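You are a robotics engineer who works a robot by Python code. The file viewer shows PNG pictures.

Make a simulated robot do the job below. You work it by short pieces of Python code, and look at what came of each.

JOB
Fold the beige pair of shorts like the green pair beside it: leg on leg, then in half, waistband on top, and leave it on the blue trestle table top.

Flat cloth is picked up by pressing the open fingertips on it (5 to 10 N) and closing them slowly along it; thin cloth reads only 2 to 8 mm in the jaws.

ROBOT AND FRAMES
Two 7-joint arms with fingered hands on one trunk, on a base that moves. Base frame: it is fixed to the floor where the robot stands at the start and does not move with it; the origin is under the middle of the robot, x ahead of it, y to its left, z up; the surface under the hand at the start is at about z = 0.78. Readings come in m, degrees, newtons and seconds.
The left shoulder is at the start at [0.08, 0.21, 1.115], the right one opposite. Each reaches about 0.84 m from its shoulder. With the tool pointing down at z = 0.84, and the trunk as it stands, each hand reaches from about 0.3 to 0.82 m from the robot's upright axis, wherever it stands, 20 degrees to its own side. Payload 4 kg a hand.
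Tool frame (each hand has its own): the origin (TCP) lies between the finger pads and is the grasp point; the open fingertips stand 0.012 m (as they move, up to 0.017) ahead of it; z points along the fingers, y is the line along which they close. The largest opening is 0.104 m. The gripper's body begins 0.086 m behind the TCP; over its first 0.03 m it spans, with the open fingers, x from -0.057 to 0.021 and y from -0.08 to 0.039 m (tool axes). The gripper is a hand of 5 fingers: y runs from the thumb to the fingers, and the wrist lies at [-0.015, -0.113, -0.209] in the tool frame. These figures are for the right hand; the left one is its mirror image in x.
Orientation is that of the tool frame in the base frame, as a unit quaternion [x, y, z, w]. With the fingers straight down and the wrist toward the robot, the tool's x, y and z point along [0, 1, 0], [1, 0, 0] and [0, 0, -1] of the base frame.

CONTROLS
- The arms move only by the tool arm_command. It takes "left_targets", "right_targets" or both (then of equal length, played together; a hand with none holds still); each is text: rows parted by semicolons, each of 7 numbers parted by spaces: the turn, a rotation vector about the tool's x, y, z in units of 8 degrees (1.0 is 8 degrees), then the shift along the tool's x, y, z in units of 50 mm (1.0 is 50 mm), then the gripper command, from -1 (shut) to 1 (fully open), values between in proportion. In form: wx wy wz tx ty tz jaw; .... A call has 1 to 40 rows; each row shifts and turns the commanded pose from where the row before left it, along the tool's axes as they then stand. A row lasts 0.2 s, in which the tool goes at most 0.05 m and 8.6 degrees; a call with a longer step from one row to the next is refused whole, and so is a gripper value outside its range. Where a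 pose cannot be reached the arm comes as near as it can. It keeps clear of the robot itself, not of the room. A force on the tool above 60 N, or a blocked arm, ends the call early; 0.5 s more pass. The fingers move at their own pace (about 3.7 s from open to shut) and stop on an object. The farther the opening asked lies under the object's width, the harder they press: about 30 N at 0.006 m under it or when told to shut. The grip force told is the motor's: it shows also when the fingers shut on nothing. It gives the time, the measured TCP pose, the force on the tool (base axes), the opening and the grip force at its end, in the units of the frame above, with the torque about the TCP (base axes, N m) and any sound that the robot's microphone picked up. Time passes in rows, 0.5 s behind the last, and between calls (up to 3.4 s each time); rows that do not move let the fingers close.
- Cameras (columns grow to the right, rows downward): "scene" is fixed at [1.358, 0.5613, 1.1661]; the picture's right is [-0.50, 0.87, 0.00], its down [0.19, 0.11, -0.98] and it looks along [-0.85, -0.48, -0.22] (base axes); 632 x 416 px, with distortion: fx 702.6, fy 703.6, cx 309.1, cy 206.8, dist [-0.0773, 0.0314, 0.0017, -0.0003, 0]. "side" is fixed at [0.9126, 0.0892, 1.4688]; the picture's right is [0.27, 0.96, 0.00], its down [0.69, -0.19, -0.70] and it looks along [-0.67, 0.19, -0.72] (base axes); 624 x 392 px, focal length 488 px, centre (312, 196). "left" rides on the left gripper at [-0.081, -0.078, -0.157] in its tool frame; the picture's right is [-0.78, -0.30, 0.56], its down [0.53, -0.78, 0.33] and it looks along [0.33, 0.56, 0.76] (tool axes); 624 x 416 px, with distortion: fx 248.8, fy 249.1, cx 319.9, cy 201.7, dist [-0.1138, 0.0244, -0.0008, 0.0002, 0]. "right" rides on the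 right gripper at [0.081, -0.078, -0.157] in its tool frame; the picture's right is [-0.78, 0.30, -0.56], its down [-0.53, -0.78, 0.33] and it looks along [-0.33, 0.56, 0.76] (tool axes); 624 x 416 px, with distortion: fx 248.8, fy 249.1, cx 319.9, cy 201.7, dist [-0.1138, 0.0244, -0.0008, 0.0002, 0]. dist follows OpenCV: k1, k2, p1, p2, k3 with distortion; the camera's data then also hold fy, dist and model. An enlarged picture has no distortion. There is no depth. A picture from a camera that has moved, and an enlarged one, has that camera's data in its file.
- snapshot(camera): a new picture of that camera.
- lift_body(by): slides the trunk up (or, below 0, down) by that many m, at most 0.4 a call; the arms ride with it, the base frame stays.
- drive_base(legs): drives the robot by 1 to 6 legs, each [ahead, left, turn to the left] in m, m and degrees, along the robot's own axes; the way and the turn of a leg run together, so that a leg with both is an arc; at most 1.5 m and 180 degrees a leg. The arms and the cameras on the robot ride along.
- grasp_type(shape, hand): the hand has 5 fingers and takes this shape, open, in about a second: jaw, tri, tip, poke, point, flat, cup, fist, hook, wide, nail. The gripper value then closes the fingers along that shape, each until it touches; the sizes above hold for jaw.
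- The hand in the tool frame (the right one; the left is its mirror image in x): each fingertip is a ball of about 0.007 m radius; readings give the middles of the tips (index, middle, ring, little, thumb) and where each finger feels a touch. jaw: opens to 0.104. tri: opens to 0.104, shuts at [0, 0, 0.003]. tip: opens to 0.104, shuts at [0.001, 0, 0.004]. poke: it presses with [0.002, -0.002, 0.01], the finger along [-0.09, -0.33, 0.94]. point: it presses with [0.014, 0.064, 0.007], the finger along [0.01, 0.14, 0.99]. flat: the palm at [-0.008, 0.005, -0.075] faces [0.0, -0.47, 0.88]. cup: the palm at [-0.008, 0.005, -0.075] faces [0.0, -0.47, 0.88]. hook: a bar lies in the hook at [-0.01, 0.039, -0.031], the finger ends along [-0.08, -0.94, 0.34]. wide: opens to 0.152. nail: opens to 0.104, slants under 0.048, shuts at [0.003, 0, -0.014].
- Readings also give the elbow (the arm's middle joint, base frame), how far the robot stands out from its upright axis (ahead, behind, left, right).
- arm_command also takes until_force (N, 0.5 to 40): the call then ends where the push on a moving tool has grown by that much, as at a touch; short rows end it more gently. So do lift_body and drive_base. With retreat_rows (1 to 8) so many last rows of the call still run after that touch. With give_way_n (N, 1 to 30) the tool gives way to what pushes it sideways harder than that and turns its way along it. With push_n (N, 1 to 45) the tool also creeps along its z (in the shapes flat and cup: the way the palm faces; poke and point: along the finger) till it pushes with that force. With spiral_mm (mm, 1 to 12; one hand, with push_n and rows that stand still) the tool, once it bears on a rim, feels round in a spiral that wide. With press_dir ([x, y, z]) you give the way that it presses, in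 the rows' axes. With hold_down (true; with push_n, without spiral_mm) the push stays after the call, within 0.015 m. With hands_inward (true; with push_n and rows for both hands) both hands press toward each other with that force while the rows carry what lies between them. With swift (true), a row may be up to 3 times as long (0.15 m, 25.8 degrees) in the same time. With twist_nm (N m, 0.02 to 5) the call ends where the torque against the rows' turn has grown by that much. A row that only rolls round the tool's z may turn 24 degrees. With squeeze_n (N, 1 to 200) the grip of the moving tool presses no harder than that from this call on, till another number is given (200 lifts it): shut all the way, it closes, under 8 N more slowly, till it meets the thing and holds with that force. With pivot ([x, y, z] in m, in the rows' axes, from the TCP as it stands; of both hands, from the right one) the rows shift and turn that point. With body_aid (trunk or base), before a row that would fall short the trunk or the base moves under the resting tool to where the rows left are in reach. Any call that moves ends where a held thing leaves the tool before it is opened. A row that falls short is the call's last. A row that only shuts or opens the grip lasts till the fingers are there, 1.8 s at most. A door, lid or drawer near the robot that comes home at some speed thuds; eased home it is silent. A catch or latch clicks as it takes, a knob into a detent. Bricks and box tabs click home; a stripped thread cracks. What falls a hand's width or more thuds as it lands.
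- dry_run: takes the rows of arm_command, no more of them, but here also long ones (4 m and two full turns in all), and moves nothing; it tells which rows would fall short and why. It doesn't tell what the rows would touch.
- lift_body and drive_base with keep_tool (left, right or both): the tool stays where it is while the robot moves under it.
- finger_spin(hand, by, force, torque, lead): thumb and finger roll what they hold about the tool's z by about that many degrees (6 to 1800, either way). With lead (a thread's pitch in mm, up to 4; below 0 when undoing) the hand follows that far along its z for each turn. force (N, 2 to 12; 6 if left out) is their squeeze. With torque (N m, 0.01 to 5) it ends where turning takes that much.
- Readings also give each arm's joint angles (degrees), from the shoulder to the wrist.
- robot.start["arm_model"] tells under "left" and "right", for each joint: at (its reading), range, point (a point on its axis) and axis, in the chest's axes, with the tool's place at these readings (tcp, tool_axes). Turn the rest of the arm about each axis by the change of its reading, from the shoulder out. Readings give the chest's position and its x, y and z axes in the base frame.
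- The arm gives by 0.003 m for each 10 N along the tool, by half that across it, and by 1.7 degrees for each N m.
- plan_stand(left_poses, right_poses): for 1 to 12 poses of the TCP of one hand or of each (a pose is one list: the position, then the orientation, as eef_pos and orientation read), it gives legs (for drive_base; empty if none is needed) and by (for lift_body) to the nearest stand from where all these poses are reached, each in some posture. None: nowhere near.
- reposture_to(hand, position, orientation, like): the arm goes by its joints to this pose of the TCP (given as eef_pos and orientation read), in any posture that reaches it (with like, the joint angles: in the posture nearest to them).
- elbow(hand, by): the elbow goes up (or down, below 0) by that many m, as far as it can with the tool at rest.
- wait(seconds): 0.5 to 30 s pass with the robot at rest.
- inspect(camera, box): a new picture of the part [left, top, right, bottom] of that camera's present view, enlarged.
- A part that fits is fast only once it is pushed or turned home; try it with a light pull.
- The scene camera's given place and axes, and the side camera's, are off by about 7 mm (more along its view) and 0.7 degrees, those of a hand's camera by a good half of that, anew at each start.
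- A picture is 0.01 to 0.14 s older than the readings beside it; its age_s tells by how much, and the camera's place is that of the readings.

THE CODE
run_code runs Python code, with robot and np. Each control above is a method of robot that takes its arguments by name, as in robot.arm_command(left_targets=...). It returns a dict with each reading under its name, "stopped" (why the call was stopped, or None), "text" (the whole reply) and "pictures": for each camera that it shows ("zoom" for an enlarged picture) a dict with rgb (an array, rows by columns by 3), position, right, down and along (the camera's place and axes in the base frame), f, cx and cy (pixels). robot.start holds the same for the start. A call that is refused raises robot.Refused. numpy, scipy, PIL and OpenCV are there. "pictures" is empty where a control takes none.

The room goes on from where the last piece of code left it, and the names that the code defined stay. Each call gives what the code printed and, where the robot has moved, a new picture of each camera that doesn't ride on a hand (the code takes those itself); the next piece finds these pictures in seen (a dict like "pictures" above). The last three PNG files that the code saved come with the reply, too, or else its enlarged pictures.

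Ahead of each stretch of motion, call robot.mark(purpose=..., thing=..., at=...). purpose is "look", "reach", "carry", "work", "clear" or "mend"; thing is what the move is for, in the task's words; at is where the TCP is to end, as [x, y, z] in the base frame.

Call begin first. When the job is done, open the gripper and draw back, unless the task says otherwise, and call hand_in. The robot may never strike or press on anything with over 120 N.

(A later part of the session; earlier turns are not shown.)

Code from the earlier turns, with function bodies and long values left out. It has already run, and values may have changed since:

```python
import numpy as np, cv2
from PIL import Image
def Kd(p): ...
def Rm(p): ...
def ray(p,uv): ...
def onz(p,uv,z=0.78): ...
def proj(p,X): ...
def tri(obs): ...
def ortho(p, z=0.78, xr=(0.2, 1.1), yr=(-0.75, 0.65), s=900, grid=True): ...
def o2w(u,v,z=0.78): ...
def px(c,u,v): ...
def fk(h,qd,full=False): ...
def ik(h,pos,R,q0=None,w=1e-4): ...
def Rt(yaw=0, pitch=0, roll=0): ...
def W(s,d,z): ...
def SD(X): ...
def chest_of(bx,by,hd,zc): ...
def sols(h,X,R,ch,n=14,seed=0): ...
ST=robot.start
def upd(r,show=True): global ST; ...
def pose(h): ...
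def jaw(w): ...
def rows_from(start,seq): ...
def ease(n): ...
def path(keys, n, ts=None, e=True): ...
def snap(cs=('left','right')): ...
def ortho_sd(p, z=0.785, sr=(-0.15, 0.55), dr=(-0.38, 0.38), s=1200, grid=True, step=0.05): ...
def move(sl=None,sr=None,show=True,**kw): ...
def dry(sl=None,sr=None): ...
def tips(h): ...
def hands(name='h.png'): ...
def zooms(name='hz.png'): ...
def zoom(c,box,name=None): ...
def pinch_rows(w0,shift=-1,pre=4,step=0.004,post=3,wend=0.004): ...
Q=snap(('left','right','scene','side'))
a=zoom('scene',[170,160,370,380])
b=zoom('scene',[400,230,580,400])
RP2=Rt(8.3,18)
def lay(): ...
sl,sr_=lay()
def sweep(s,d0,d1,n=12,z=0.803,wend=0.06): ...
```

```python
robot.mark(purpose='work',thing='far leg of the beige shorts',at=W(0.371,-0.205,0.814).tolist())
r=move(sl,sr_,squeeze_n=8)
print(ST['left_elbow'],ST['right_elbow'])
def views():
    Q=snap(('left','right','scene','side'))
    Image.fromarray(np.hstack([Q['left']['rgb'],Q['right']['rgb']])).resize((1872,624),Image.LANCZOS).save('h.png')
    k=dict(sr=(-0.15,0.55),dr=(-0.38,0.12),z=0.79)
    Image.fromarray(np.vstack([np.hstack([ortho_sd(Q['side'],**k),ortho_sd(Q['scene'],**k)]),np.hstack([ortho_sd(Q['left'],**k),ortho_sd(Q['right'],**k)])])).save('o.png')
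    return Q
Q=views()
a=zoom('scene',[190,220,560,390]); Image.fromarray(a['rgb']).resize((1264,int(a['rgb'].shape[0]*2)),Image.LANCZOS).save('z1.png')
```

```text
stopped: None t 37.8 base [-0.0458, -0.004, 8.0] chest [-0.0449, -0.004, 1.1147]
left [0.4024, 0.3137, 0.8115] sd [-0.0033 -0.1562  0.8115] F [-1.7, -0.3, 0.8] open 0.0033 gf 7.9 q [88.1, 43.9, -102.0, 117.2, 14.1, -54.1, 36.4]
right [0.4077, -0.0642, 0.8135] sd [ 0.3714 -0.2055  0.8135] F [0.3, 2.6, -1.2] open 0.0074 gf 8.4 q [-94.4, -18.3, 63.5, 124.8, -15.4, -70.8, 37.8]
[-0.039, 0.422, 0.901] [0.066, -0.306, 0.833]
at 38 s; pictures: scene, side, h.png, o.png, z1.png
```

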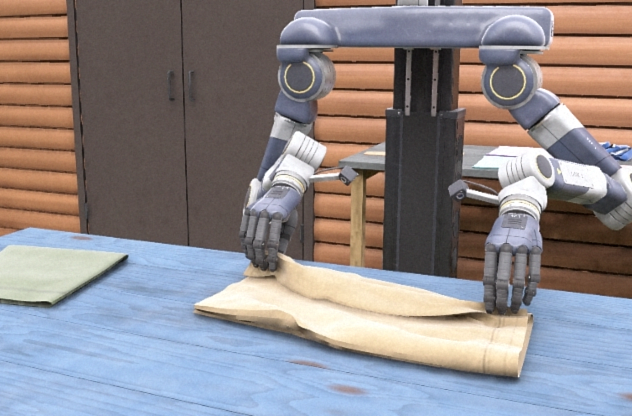

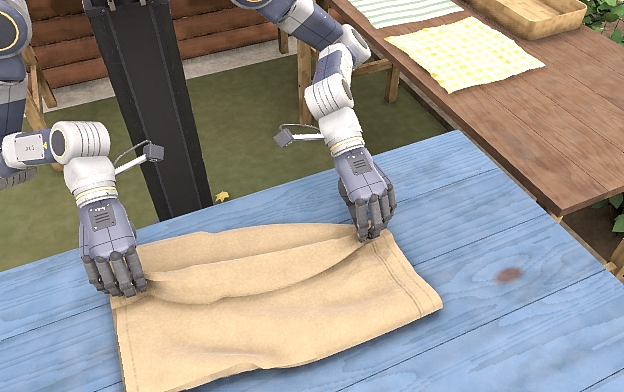

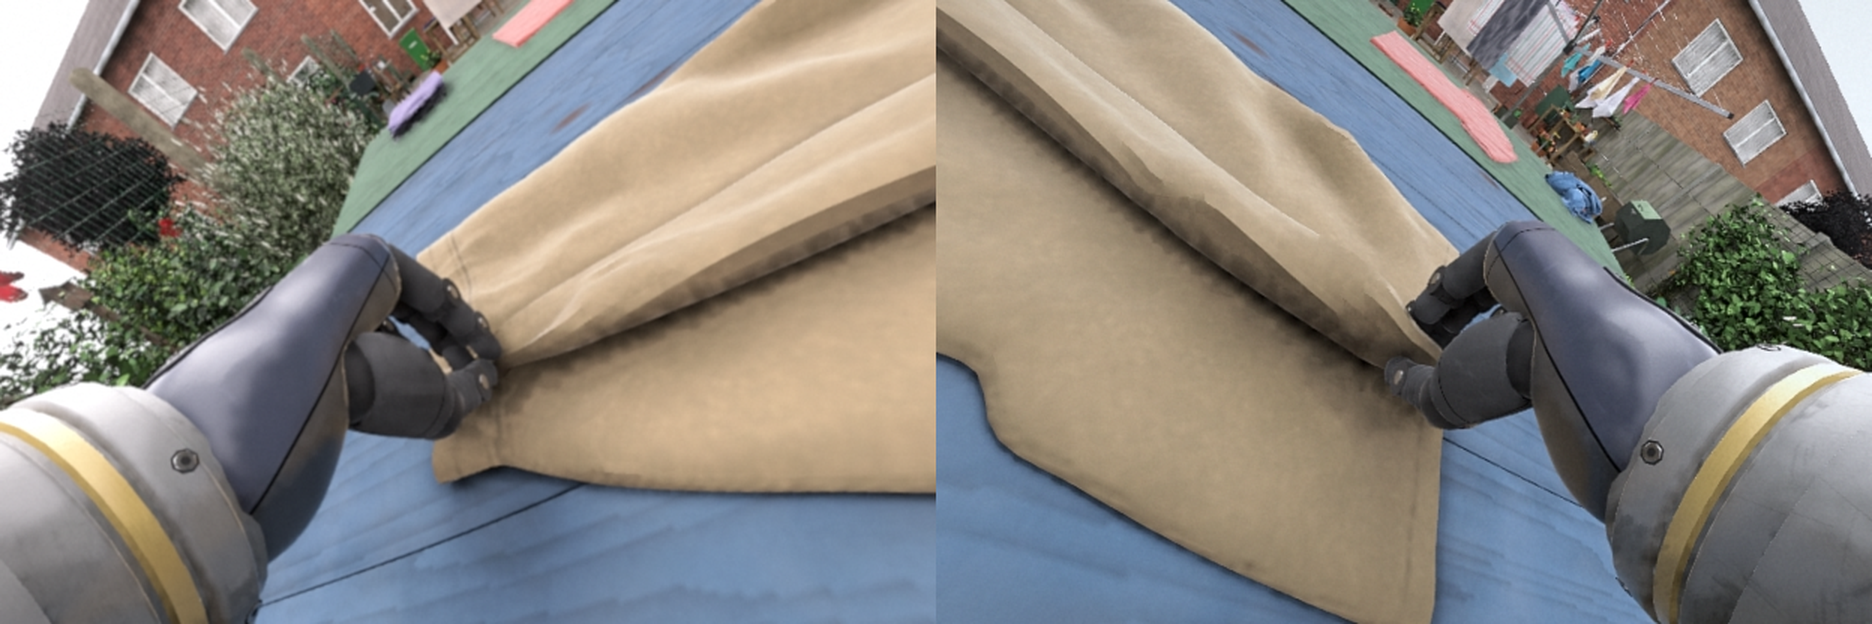

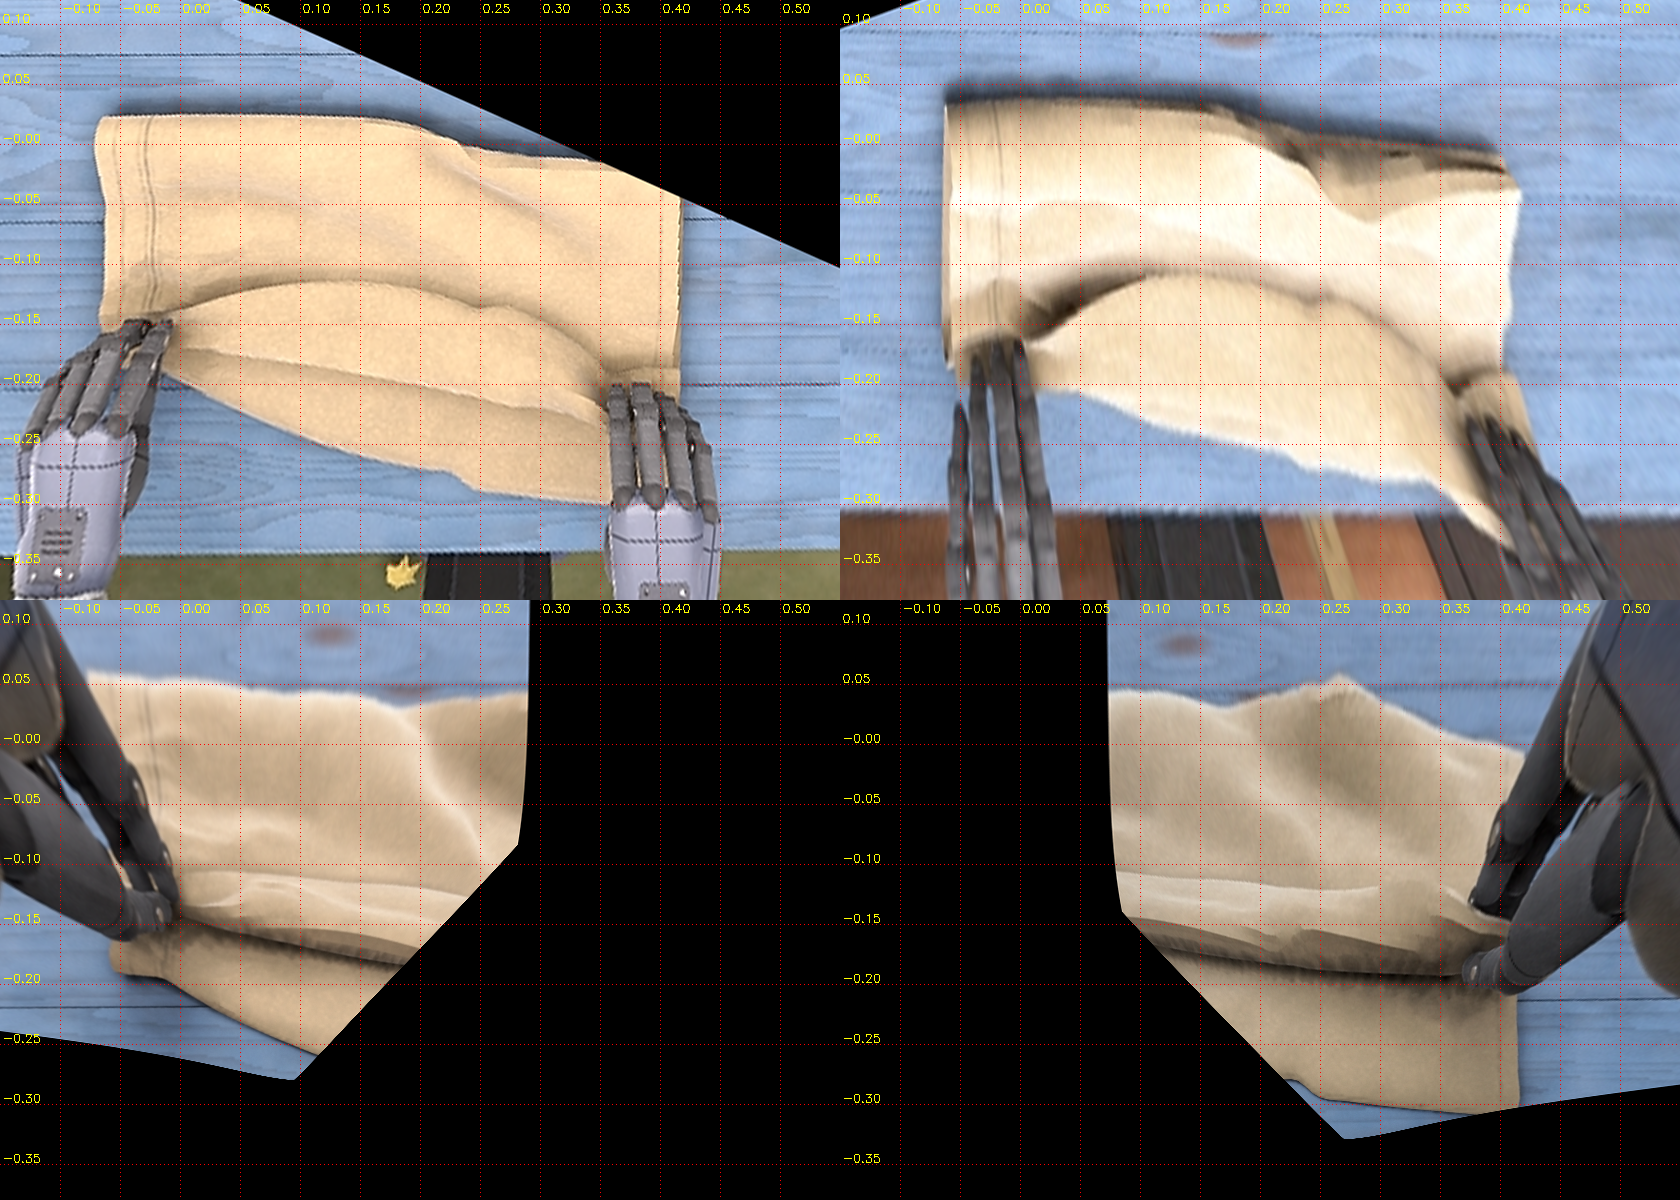

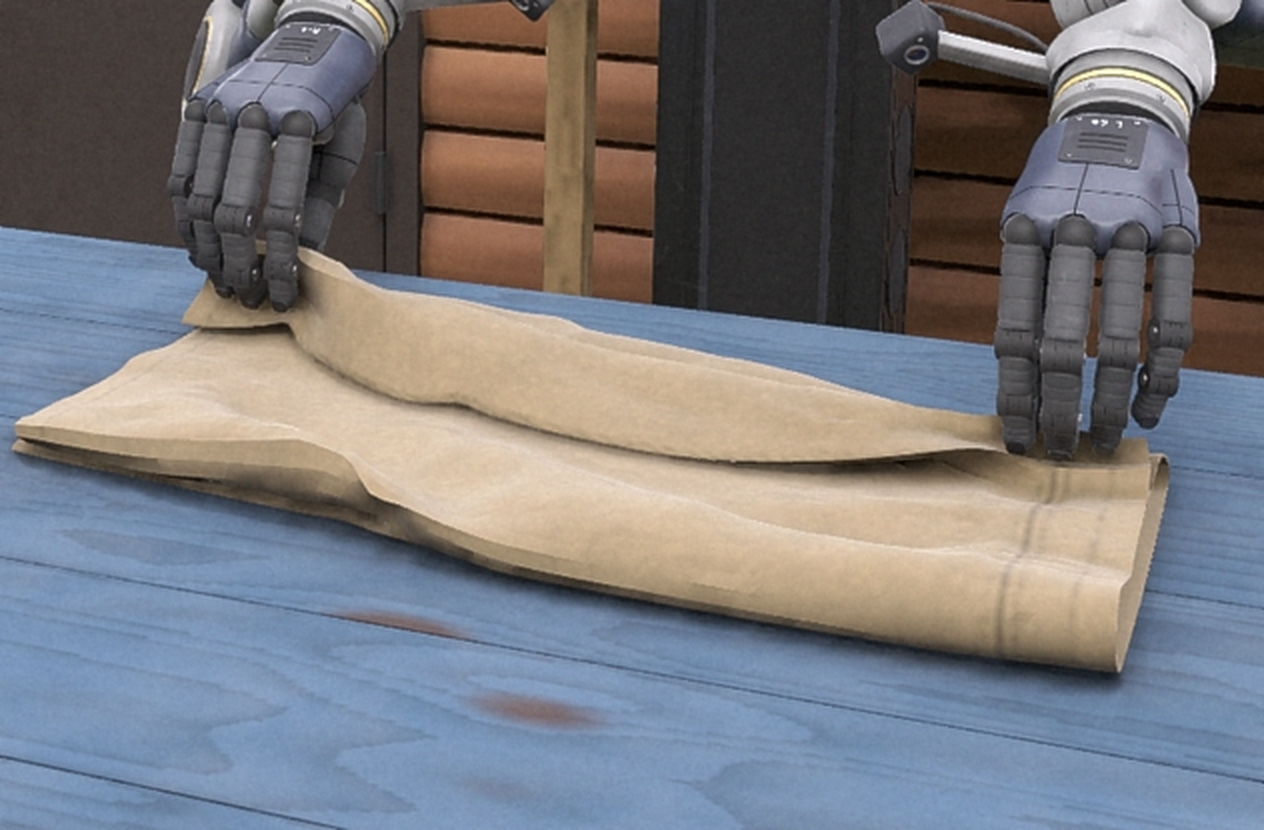

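```python
def stroke(h,s1,d1,n,zt,w0,w1,p0,p1,nz=4):
    p,R=pose(h); t0=SD(p+R@np.array([0,w0/2+0.007,0.004])); out=[]
    for i in range(1,n+1):
        f=i/n; w=min(w1,w0+0.0056*i); pit=p0+(p1-p0)*min(1,f*1.4); R=Rt(8.3,pit)
        tipf=W(t0[0]+(s1-t0[0])*f,t0[1]+(d1-t0[1])*f,t0[2]+(zt-t0[2])*min(1,i/nz))
        out.append((tipf-R@np.array([0,w/2+0.007,0.004]),R,w))
    return out
robot.mark(purpose='work',thing='outer edge of the upper leg',at=W(0.368,-0.265,0.80).tolist())
sl=stroke('left',0.0,-0.168,8,0.800,0.004,0.05,18,-3)
sr_=stroke('right',0.368,-0.235,8,0.801,0.008,0.055,18,-3)
r=move(sl,sr_)
Q=views()
a=zoom('scene',[190,220,560,390]); Image.fromarray(a['rgb']).resize((1264,int(a['rgb'].shape[0]*2)),Image.LANCZOS).save('z1.png')
```

```text
stopped: None t 39.8 base [-0.0458, -0.004, 8.0] chest [-0.0449, -0.0037, 1.1147]
left [0.3603, 0.3043, 0.8062] sd [-1.000e-04 -1.992e-01  8.062e-01] F [0.8, -0.7, 0.3] open 0.0466 gf 0.1 q [75.7, 52.4, -90.8, 116.5, 34.7, -77.3, 36.2]
right [0.346, -0.0695, 0.807] sd [ 0.3678 -0.2673  0.807 ] F [0.4, 0.8, -1.9] open 0.0514 gf 0.1 q [-89.0, 6.9, 70.8, 127.5, -15.8, -96.0, 9.8]
at 40 s; pictures: scene, side, h.png, o.png, z1.png
```

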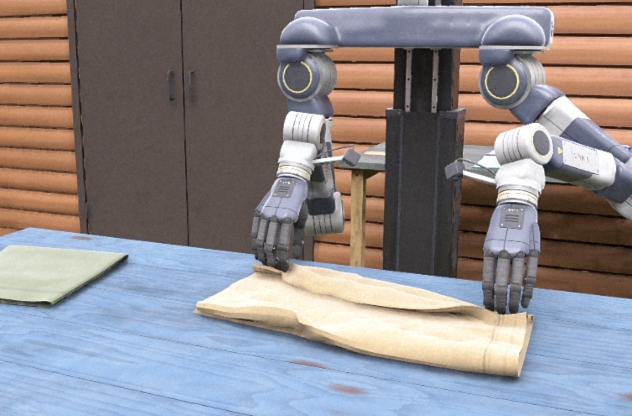

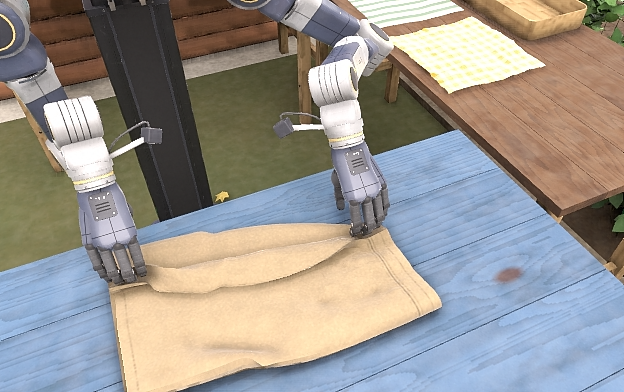

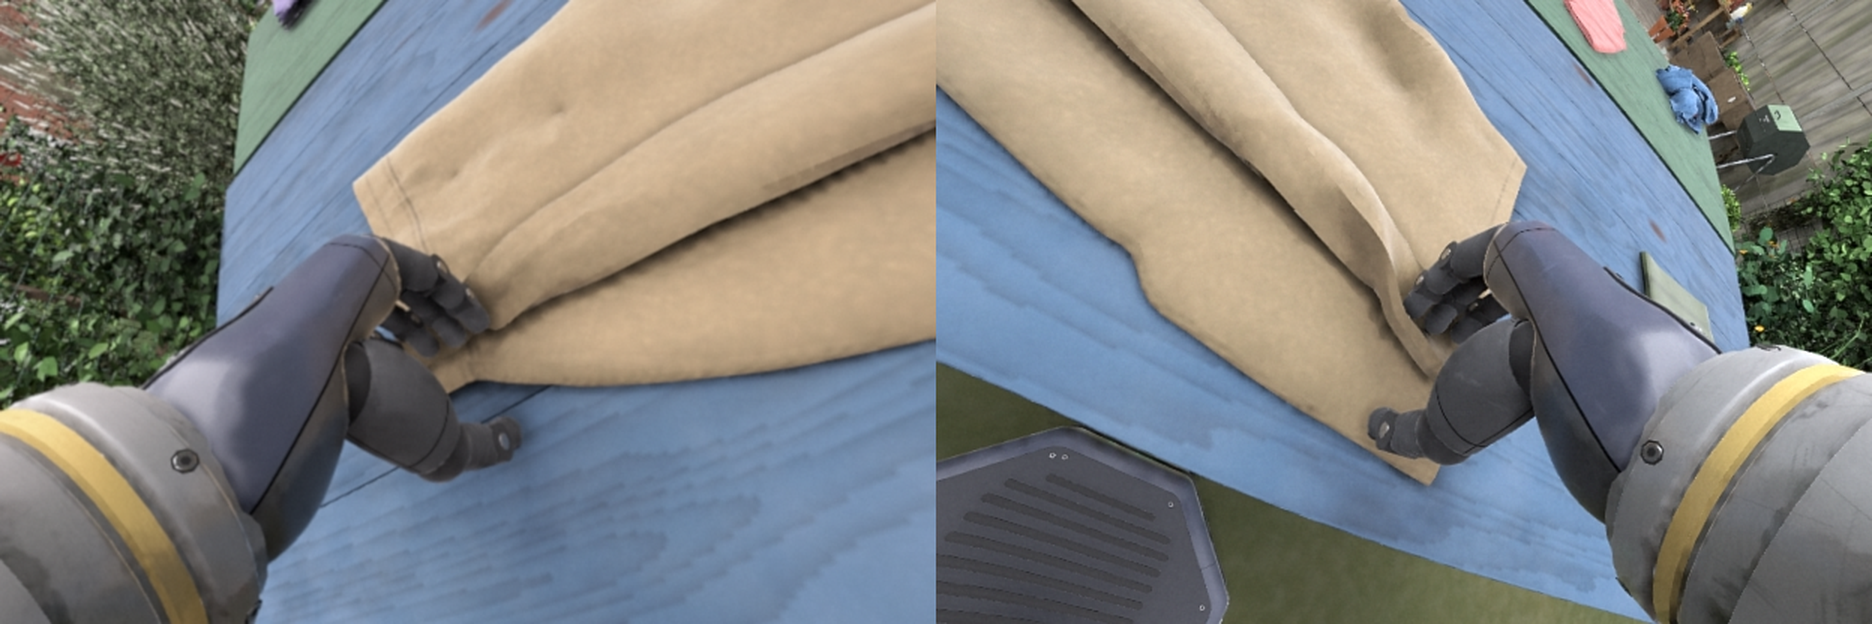

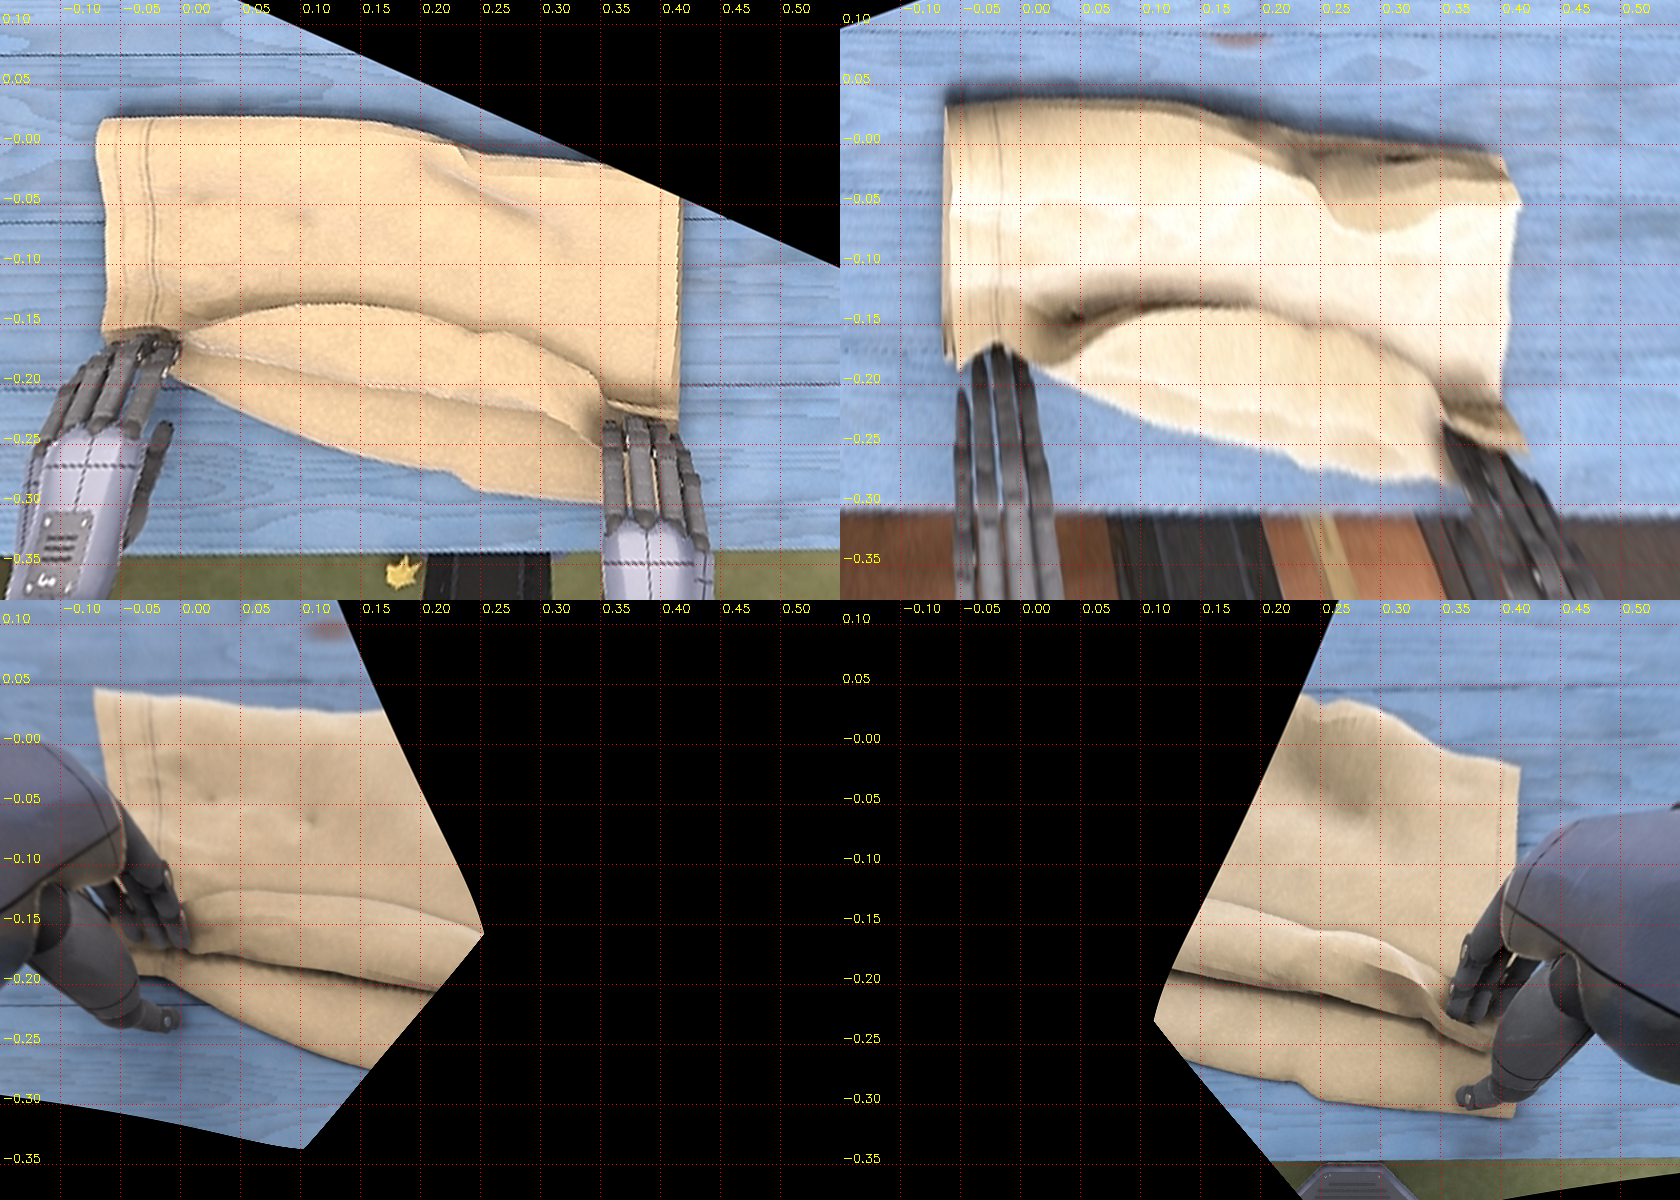

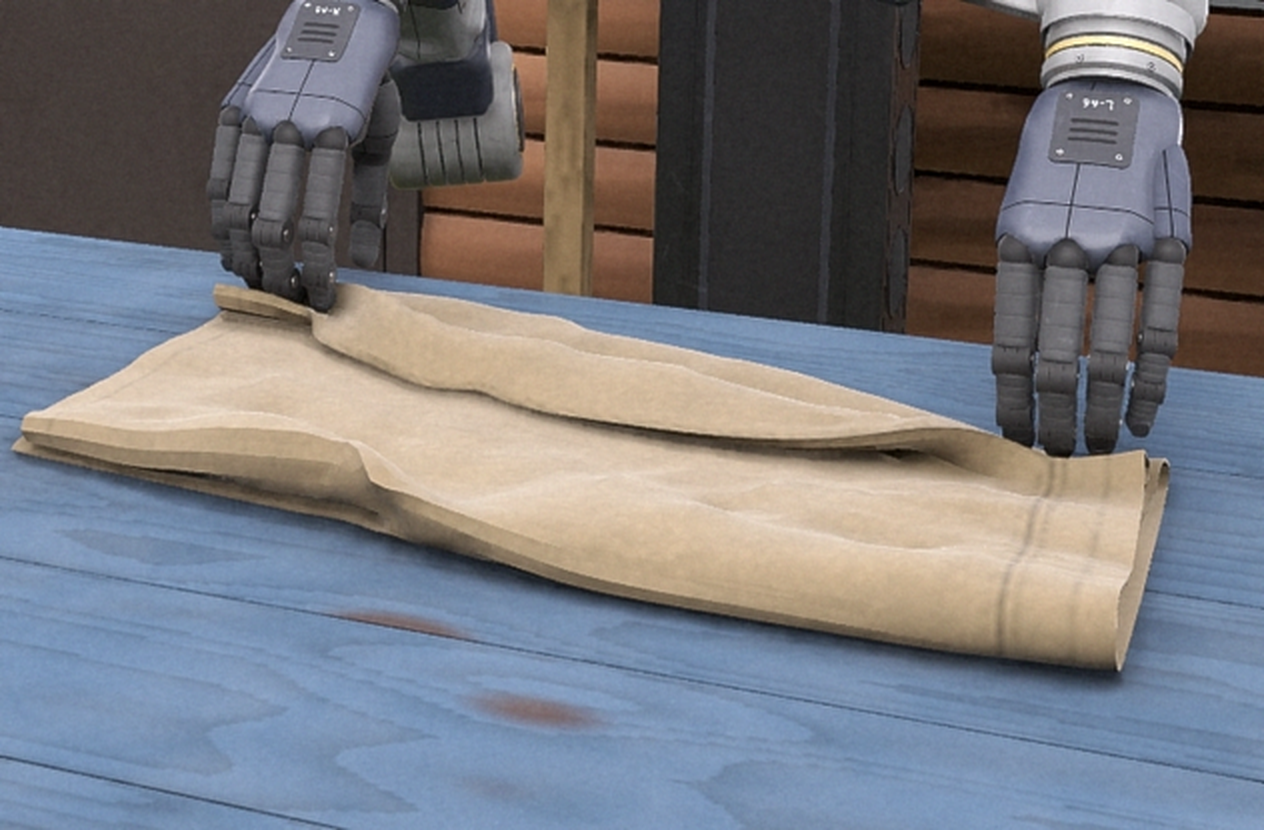

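```python
robot.mark(purpose='work',thing='outer edge of the upper leg',at=W(0.36,-0.335,0.81).tolist())
sl=stroke('left',0.008,-0.225,8,0.799,0.05,0.05,-3,-8)
sr_=stroke('right',0.362,-0.305,8,0.800,0.055,0.055,-3,-10)
t=dry(sl,sr_)
if t.startswith('every'):
    r=move(sl,sr_)
    Q=views()
    a=zoom('scene',[190,220,560,390]); Image.fromarray(a['rgb']).resize((1264,int(a['rgb'].shape[0]*2)),Image.LANCZOS).save('z1.png')
```

```text
every row is in reach
left fingertips at the last pose, as now bent (base frame): [[0.336, 0.286, 0.799], [0.333, 0.303, 0.799], [0.332, 0.32, 0.803], [0.334, 0.336, 0.815], [0.273, 0.283, 0.809]]
right fingertips at the last pose, as now bent (base frame): [[0.305, -0.064, 0.8], [0.307, -0.08, 0.8], [0.311, -0.097, 0.804], [0.318, -0.111, 0.815], [0.241, -0.079, 0.813]]
stopped: None t 42.0 base [-0.0458, -0.004, 8.0] chest [-0.045, -0.0038, 1.115]
left [0.3048, 0.2884, 0.8073] sd [ 0.0077 -0.2564  0.8073] F [-0.6, -1.7, 1.2] open 0.0488 gf 0.1 q [81.4, 52.4, -95.0, 124.6, 37.2, -84.1, 38.3]
right [0.2744, -0.0753, 0.8099] sd [ 0.3632 -0.339   0.8099] F [1.1, 0.0, -1.2] open 0.0536 gf 0.1 q [-88.5, -5.7, 58.5, 135.9, -9.3, -109.1, 25.9]
at 42 s; pictures: scene, side, h.png, o.png, z1.png
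```

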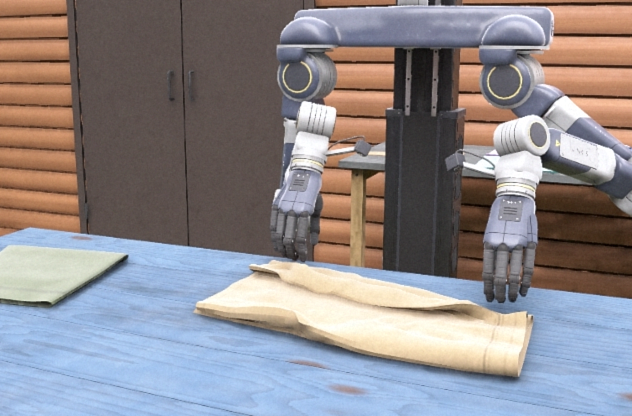

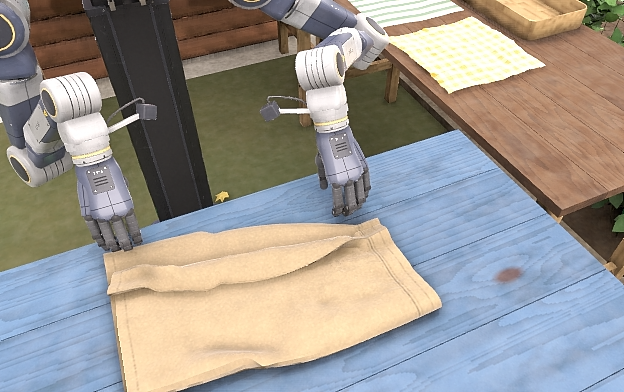

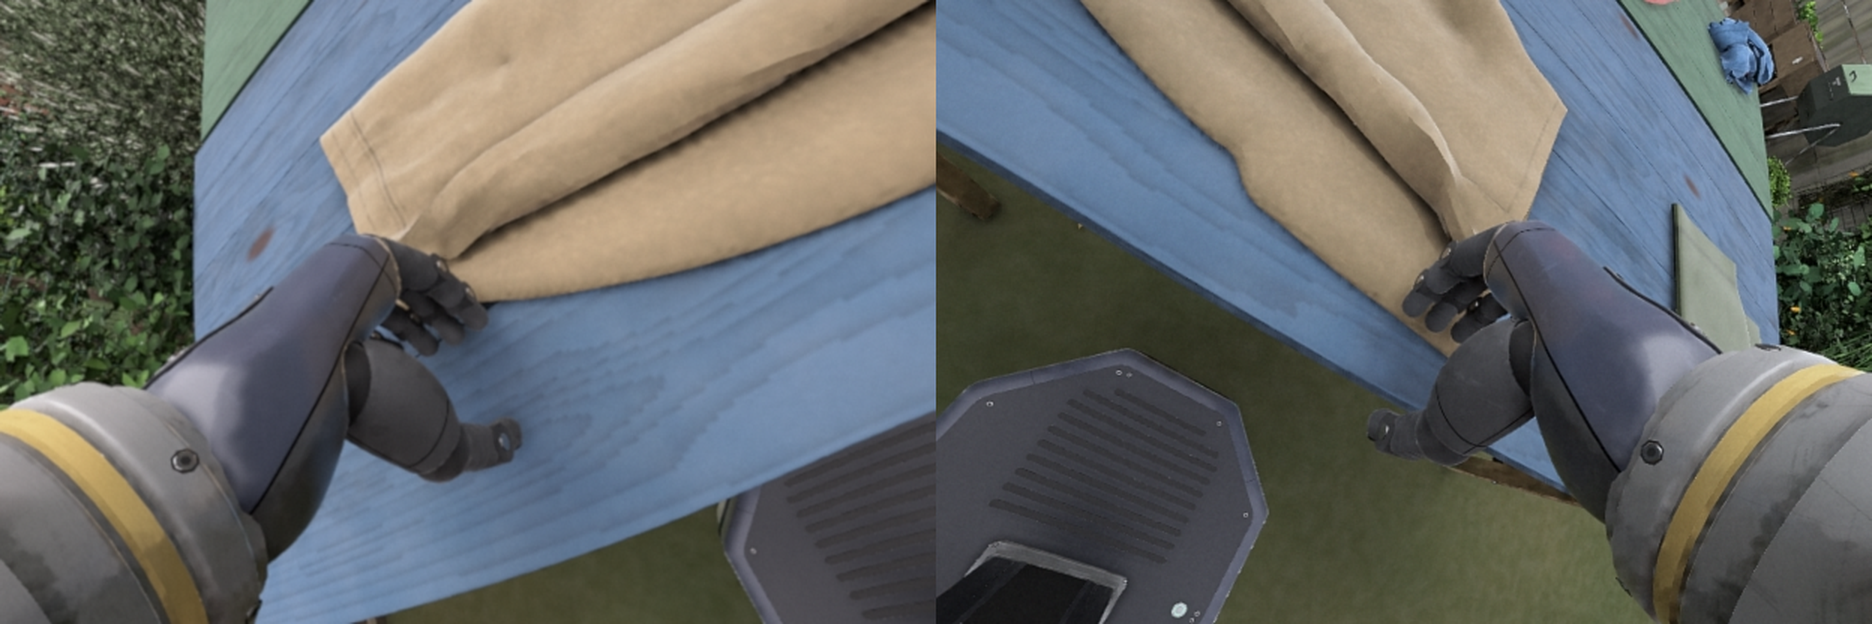

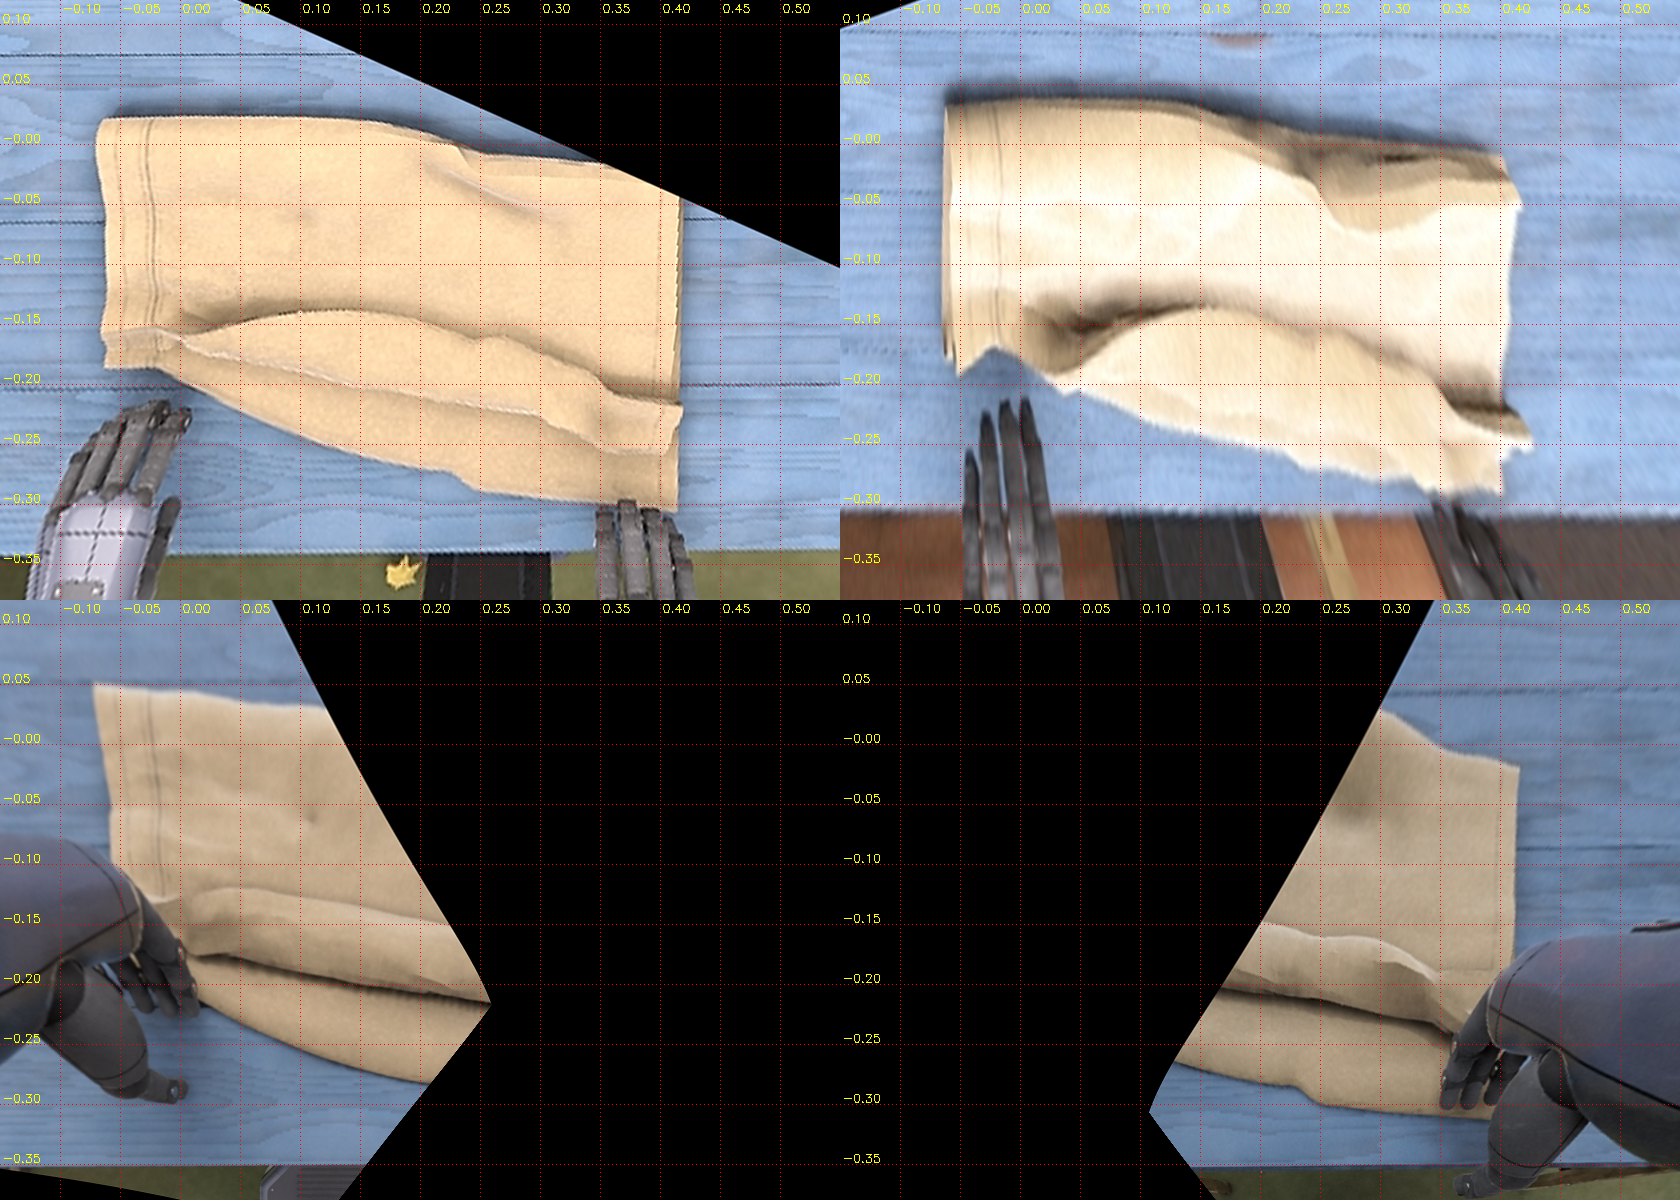

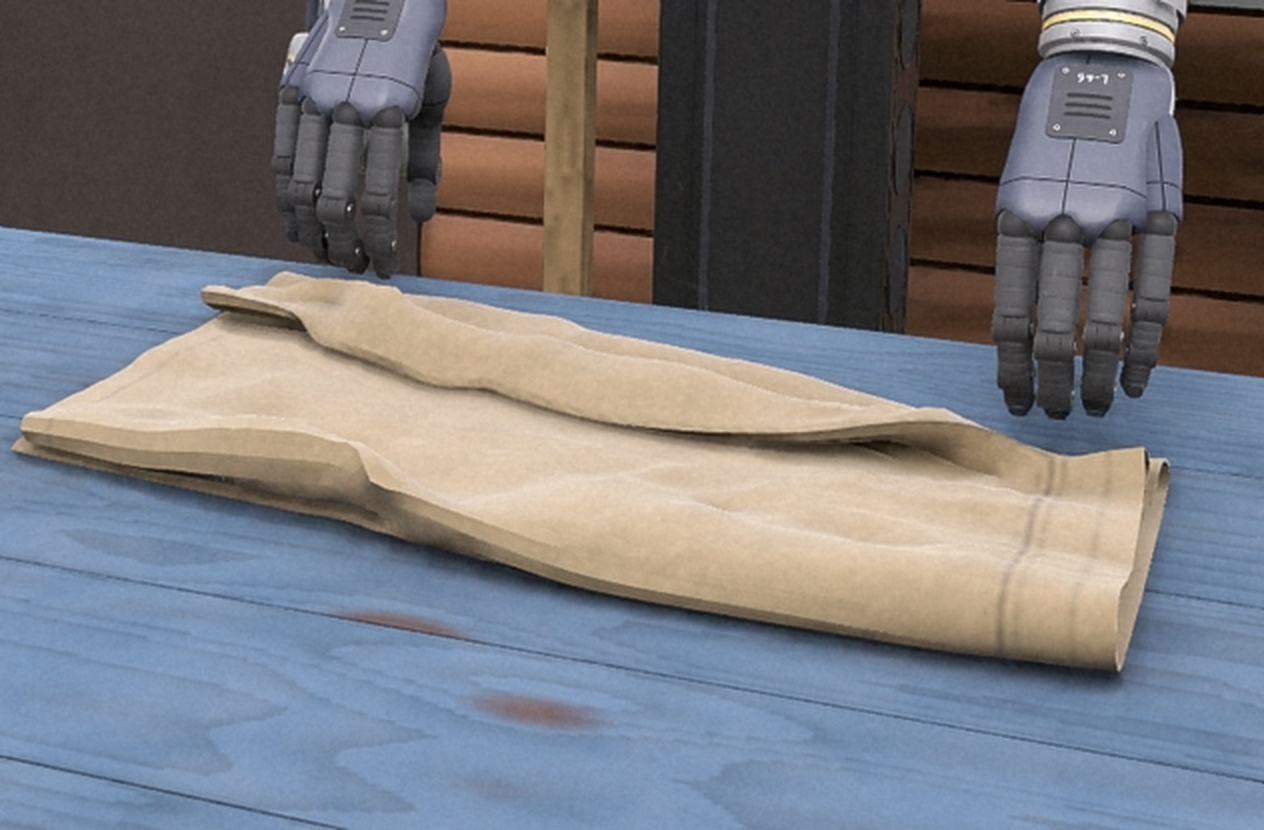

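```python
def tip_pose(s,d,z,w,pit,yaw=8.3):
    R=Rt(yaw,pit); return (W(s,d,z)-R@np.array([0,w/2+0.007,0.004]),R,w)
robot.mark(purpose='mend',thing='folded-back edge of the upper leg',at=tip_pose(0.325,-0.155,0.797,0.08,-10)[0].tolist())
kl=[(*pose('left'),0.05),tip_pose(0.03,-0.205,0.832,0.065,-9),tip_pose(0.085,-0.125,0.832,0.08,-10),tip_pose(0.095,-0.108,0.798,0.08,-10)]
kr=[(*pose('right'),0.055),tip_pose(0.352,-0.275,0.834,0.065,-8),tip_pose(0.332,-0.175,0.834,0.08,-10),tip_pose(0.328,-0.155,0.798,0.08,-10)]
sl=path(kl,11,ts=[0,0.25,0.72,1]); sr_=path(kr,11,ts=[0,0.25,0.72,1])
t=dry(sl,sr_)
if t.startswith('every'):
    r=move(sl,sr_)
    print(tips('left'),tips('right'))
    zooms()
    a=zoom('scene',[190,220,560,390]); Image.fromarray(a['rgb']).resize((1264,int(a['rgb'].shape[0]*2)),Image.LANCZOS).save('z1.png')
```

```text
every row is in reach
left fingertips at the last pose, as now bent (base frame): [[0.451, 0.214, 0.8], [0.448, 0.231, 0.8], [0.447, 0.248, 0.804], [0.448, 0.263, 0.816], [0.387, 0.211, 0.813]]
right fingertips at the last pose, as now bent (base frame): [[0.438, -0.009, 0.8], [0.44, -0.026, 0.8], [0.444, -0.042, 0.804], [0.45, -0.057, 0.815], [0.371, -0.025, 0.813]]
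stopped: None t 44.7 base [-0.0458, -0.004, 8.0] chest [-0.0441, -0.0036, 1.1144]
left [0.4194, 0.2162, 0.8098] sd [ 0.0957 -0.1534  0.8098] F [-1.5, 0.9, 1.1] open 0.081 gf 0.1 q [44.9, 57.6, -80.1, 102.1, 39.0, -86.8, 48.1]
right [0.4067, -0.02, 0.8102] sd [ 0.3275 -0.2001  0.8102] F [-0.9, 0.8, 0.0] open 0.0781 gf 0.0 q [-64.2, 32.5, 54.2, 107.9, -29.3, -96.9, -3.8]
[[ 0.1017 -0.1079  0.7975]
 [ 0.0851 -0.1088  0.7972]
 [ 0.0682 -0.1066  0.8012]
 [ 0.0531 -0.1052  0.8151]
 [ 0.0953 -0.2013  0.8148]] [[ 0.3211 -0.1546  0.7979]
 [ 0.3382 -0.1547  0.7984]
 [ 0.3559 -0.152   0.8018]
 [ 0.37   -0.1513  0.8151]
 [ 0.3275 -0.2482  0.8151]]
at 45 s; pictures: scene, side, hz.png, z1.png
```

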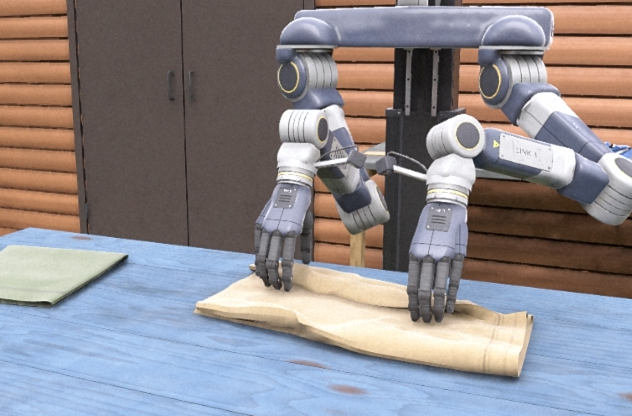

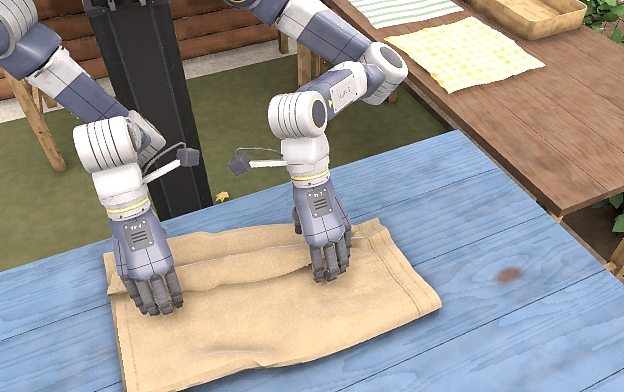

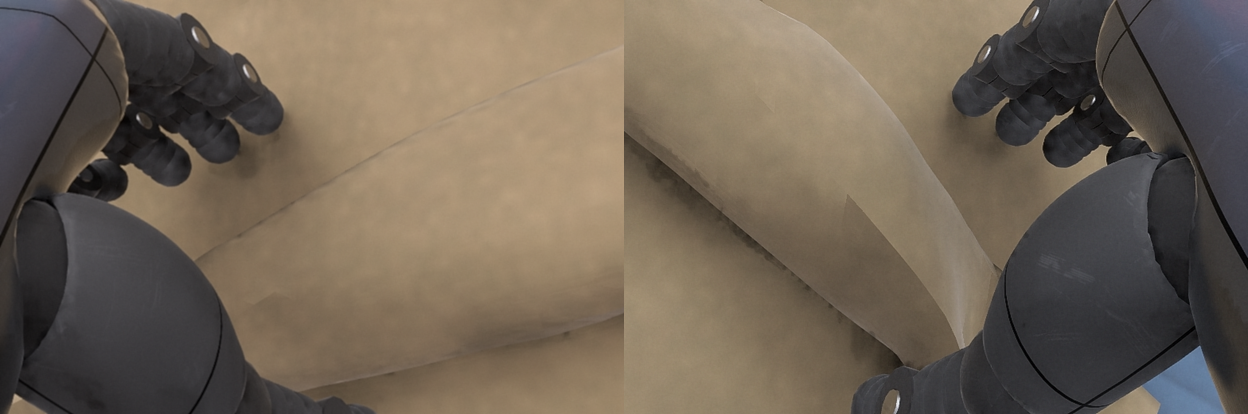

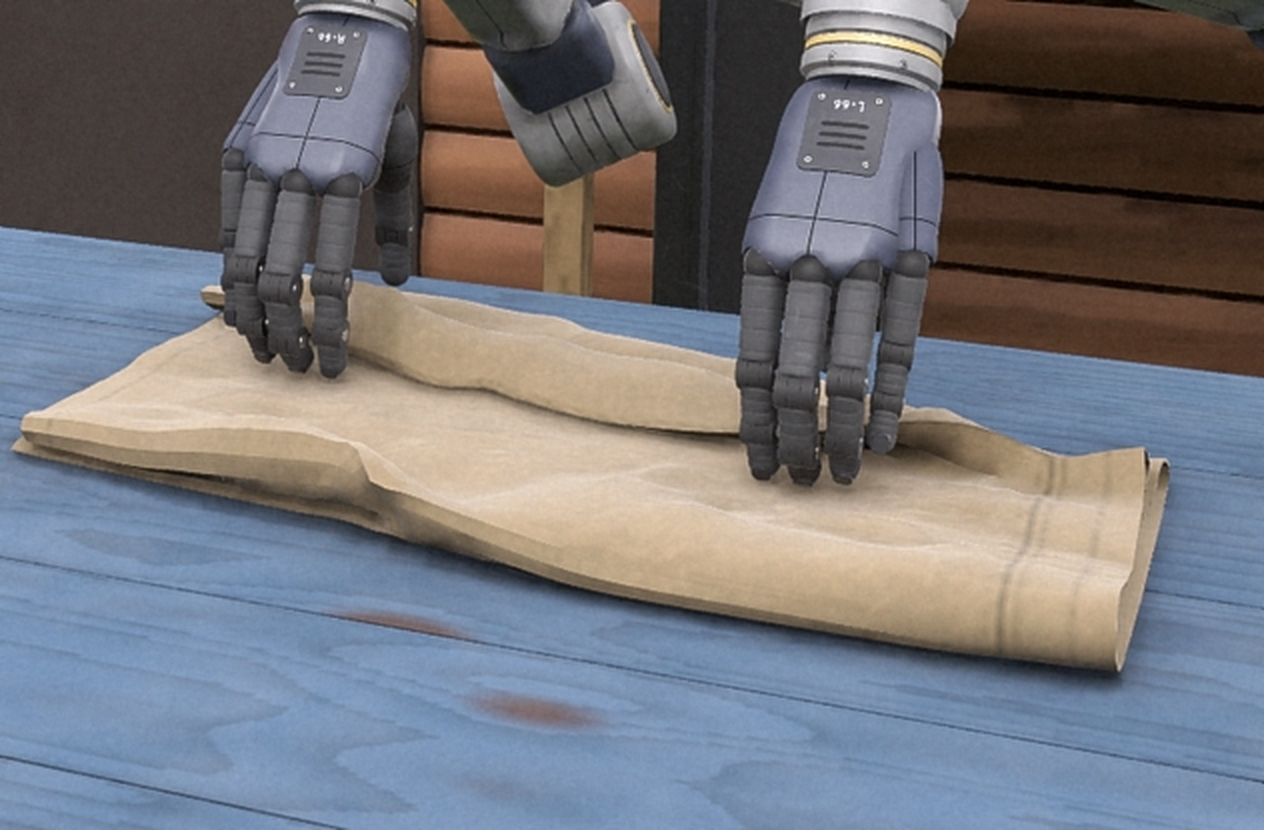

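```python
robot.mark(purpose='mend',thing='folded-back edge of the upper leg',at=tip_pose(0.335,-0.295,0.802,0.08,-10)[0].tolist())
kl=[(*pose('left'),0.08)]+[tip_pose(0.095,d,z,0.08,-10) for d,z in [(-0.122,0.7948),(-0.15,0.796),(-0.182,0.810),(-0.215,0.810),(-0.255,0.801)]]
kr=[(*pose('right'),0.08)]+[tip_pose(s,d,z,0.08,-10) for s,d,z in [(0.328,-0.169,0.7948),(0.328,-0.198,0.796),(0.329,-0.23,0.809),(0.331,-0.26,0.809),(0.333,-0.295,0.801)]]
sl=path(kl,14,e=False); sr_=path(kr,14,e=False)
t=dry(sl,sr_)
if t.startswith('every'):
    r=move(sl,sr_)
    Q=views()
    a=zoom('scene',[190,220,560,390]); Image.fromarray(a['rgb']).resize((1264,int(a['rgb'].shape[0]*2)),Image.LANCZOS).save('z1.png')
```

```text
every row is in reach
left fingertips at the last pose, as now bent (base frame): [[0.32, 0.196, 0.801], [0.317, 0.212, 0.801], [0.315, 0.229, 0.805], [0.315, 0.243, 0.819], [0.226, 0.188, 0.818]]
right fingertips at the last pose, as now bent (base frame): [[0.312, -0.032, 0.801], [0.314, -0.049, 0.801], [0.318, -0.066, 0.805], [0.322, -0.08, 0.818], [0.22, -0.051, 0.818]]
stopped: None t 48.0 base [-0.0458, -0.004, 8.0] chest [-0.0452, -0.0041, 1.1151]
left [0.2733, 0.195, 0.8133] sd [ 0.0955 -0.301   0.8133] F [-1.4, 0.4, -0.6] open 0.081 gf 0.1 q [63.0, 49.7, -98.1, 131.9, 29.2, -98.2, 59.3]
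right [0.2679, -0.0452, 0.8133] sd [ 0.3324 -0.3411  0.8133] F [-0.5, -0.2, -0.7] open 0.0781 gf 0.1 q [-94.2, 2.0, 58.4, 133.4, -18.1, -110.7, 25.6]
at 48 s; pictures: scene, side, h.png, o.png, z1.png
```

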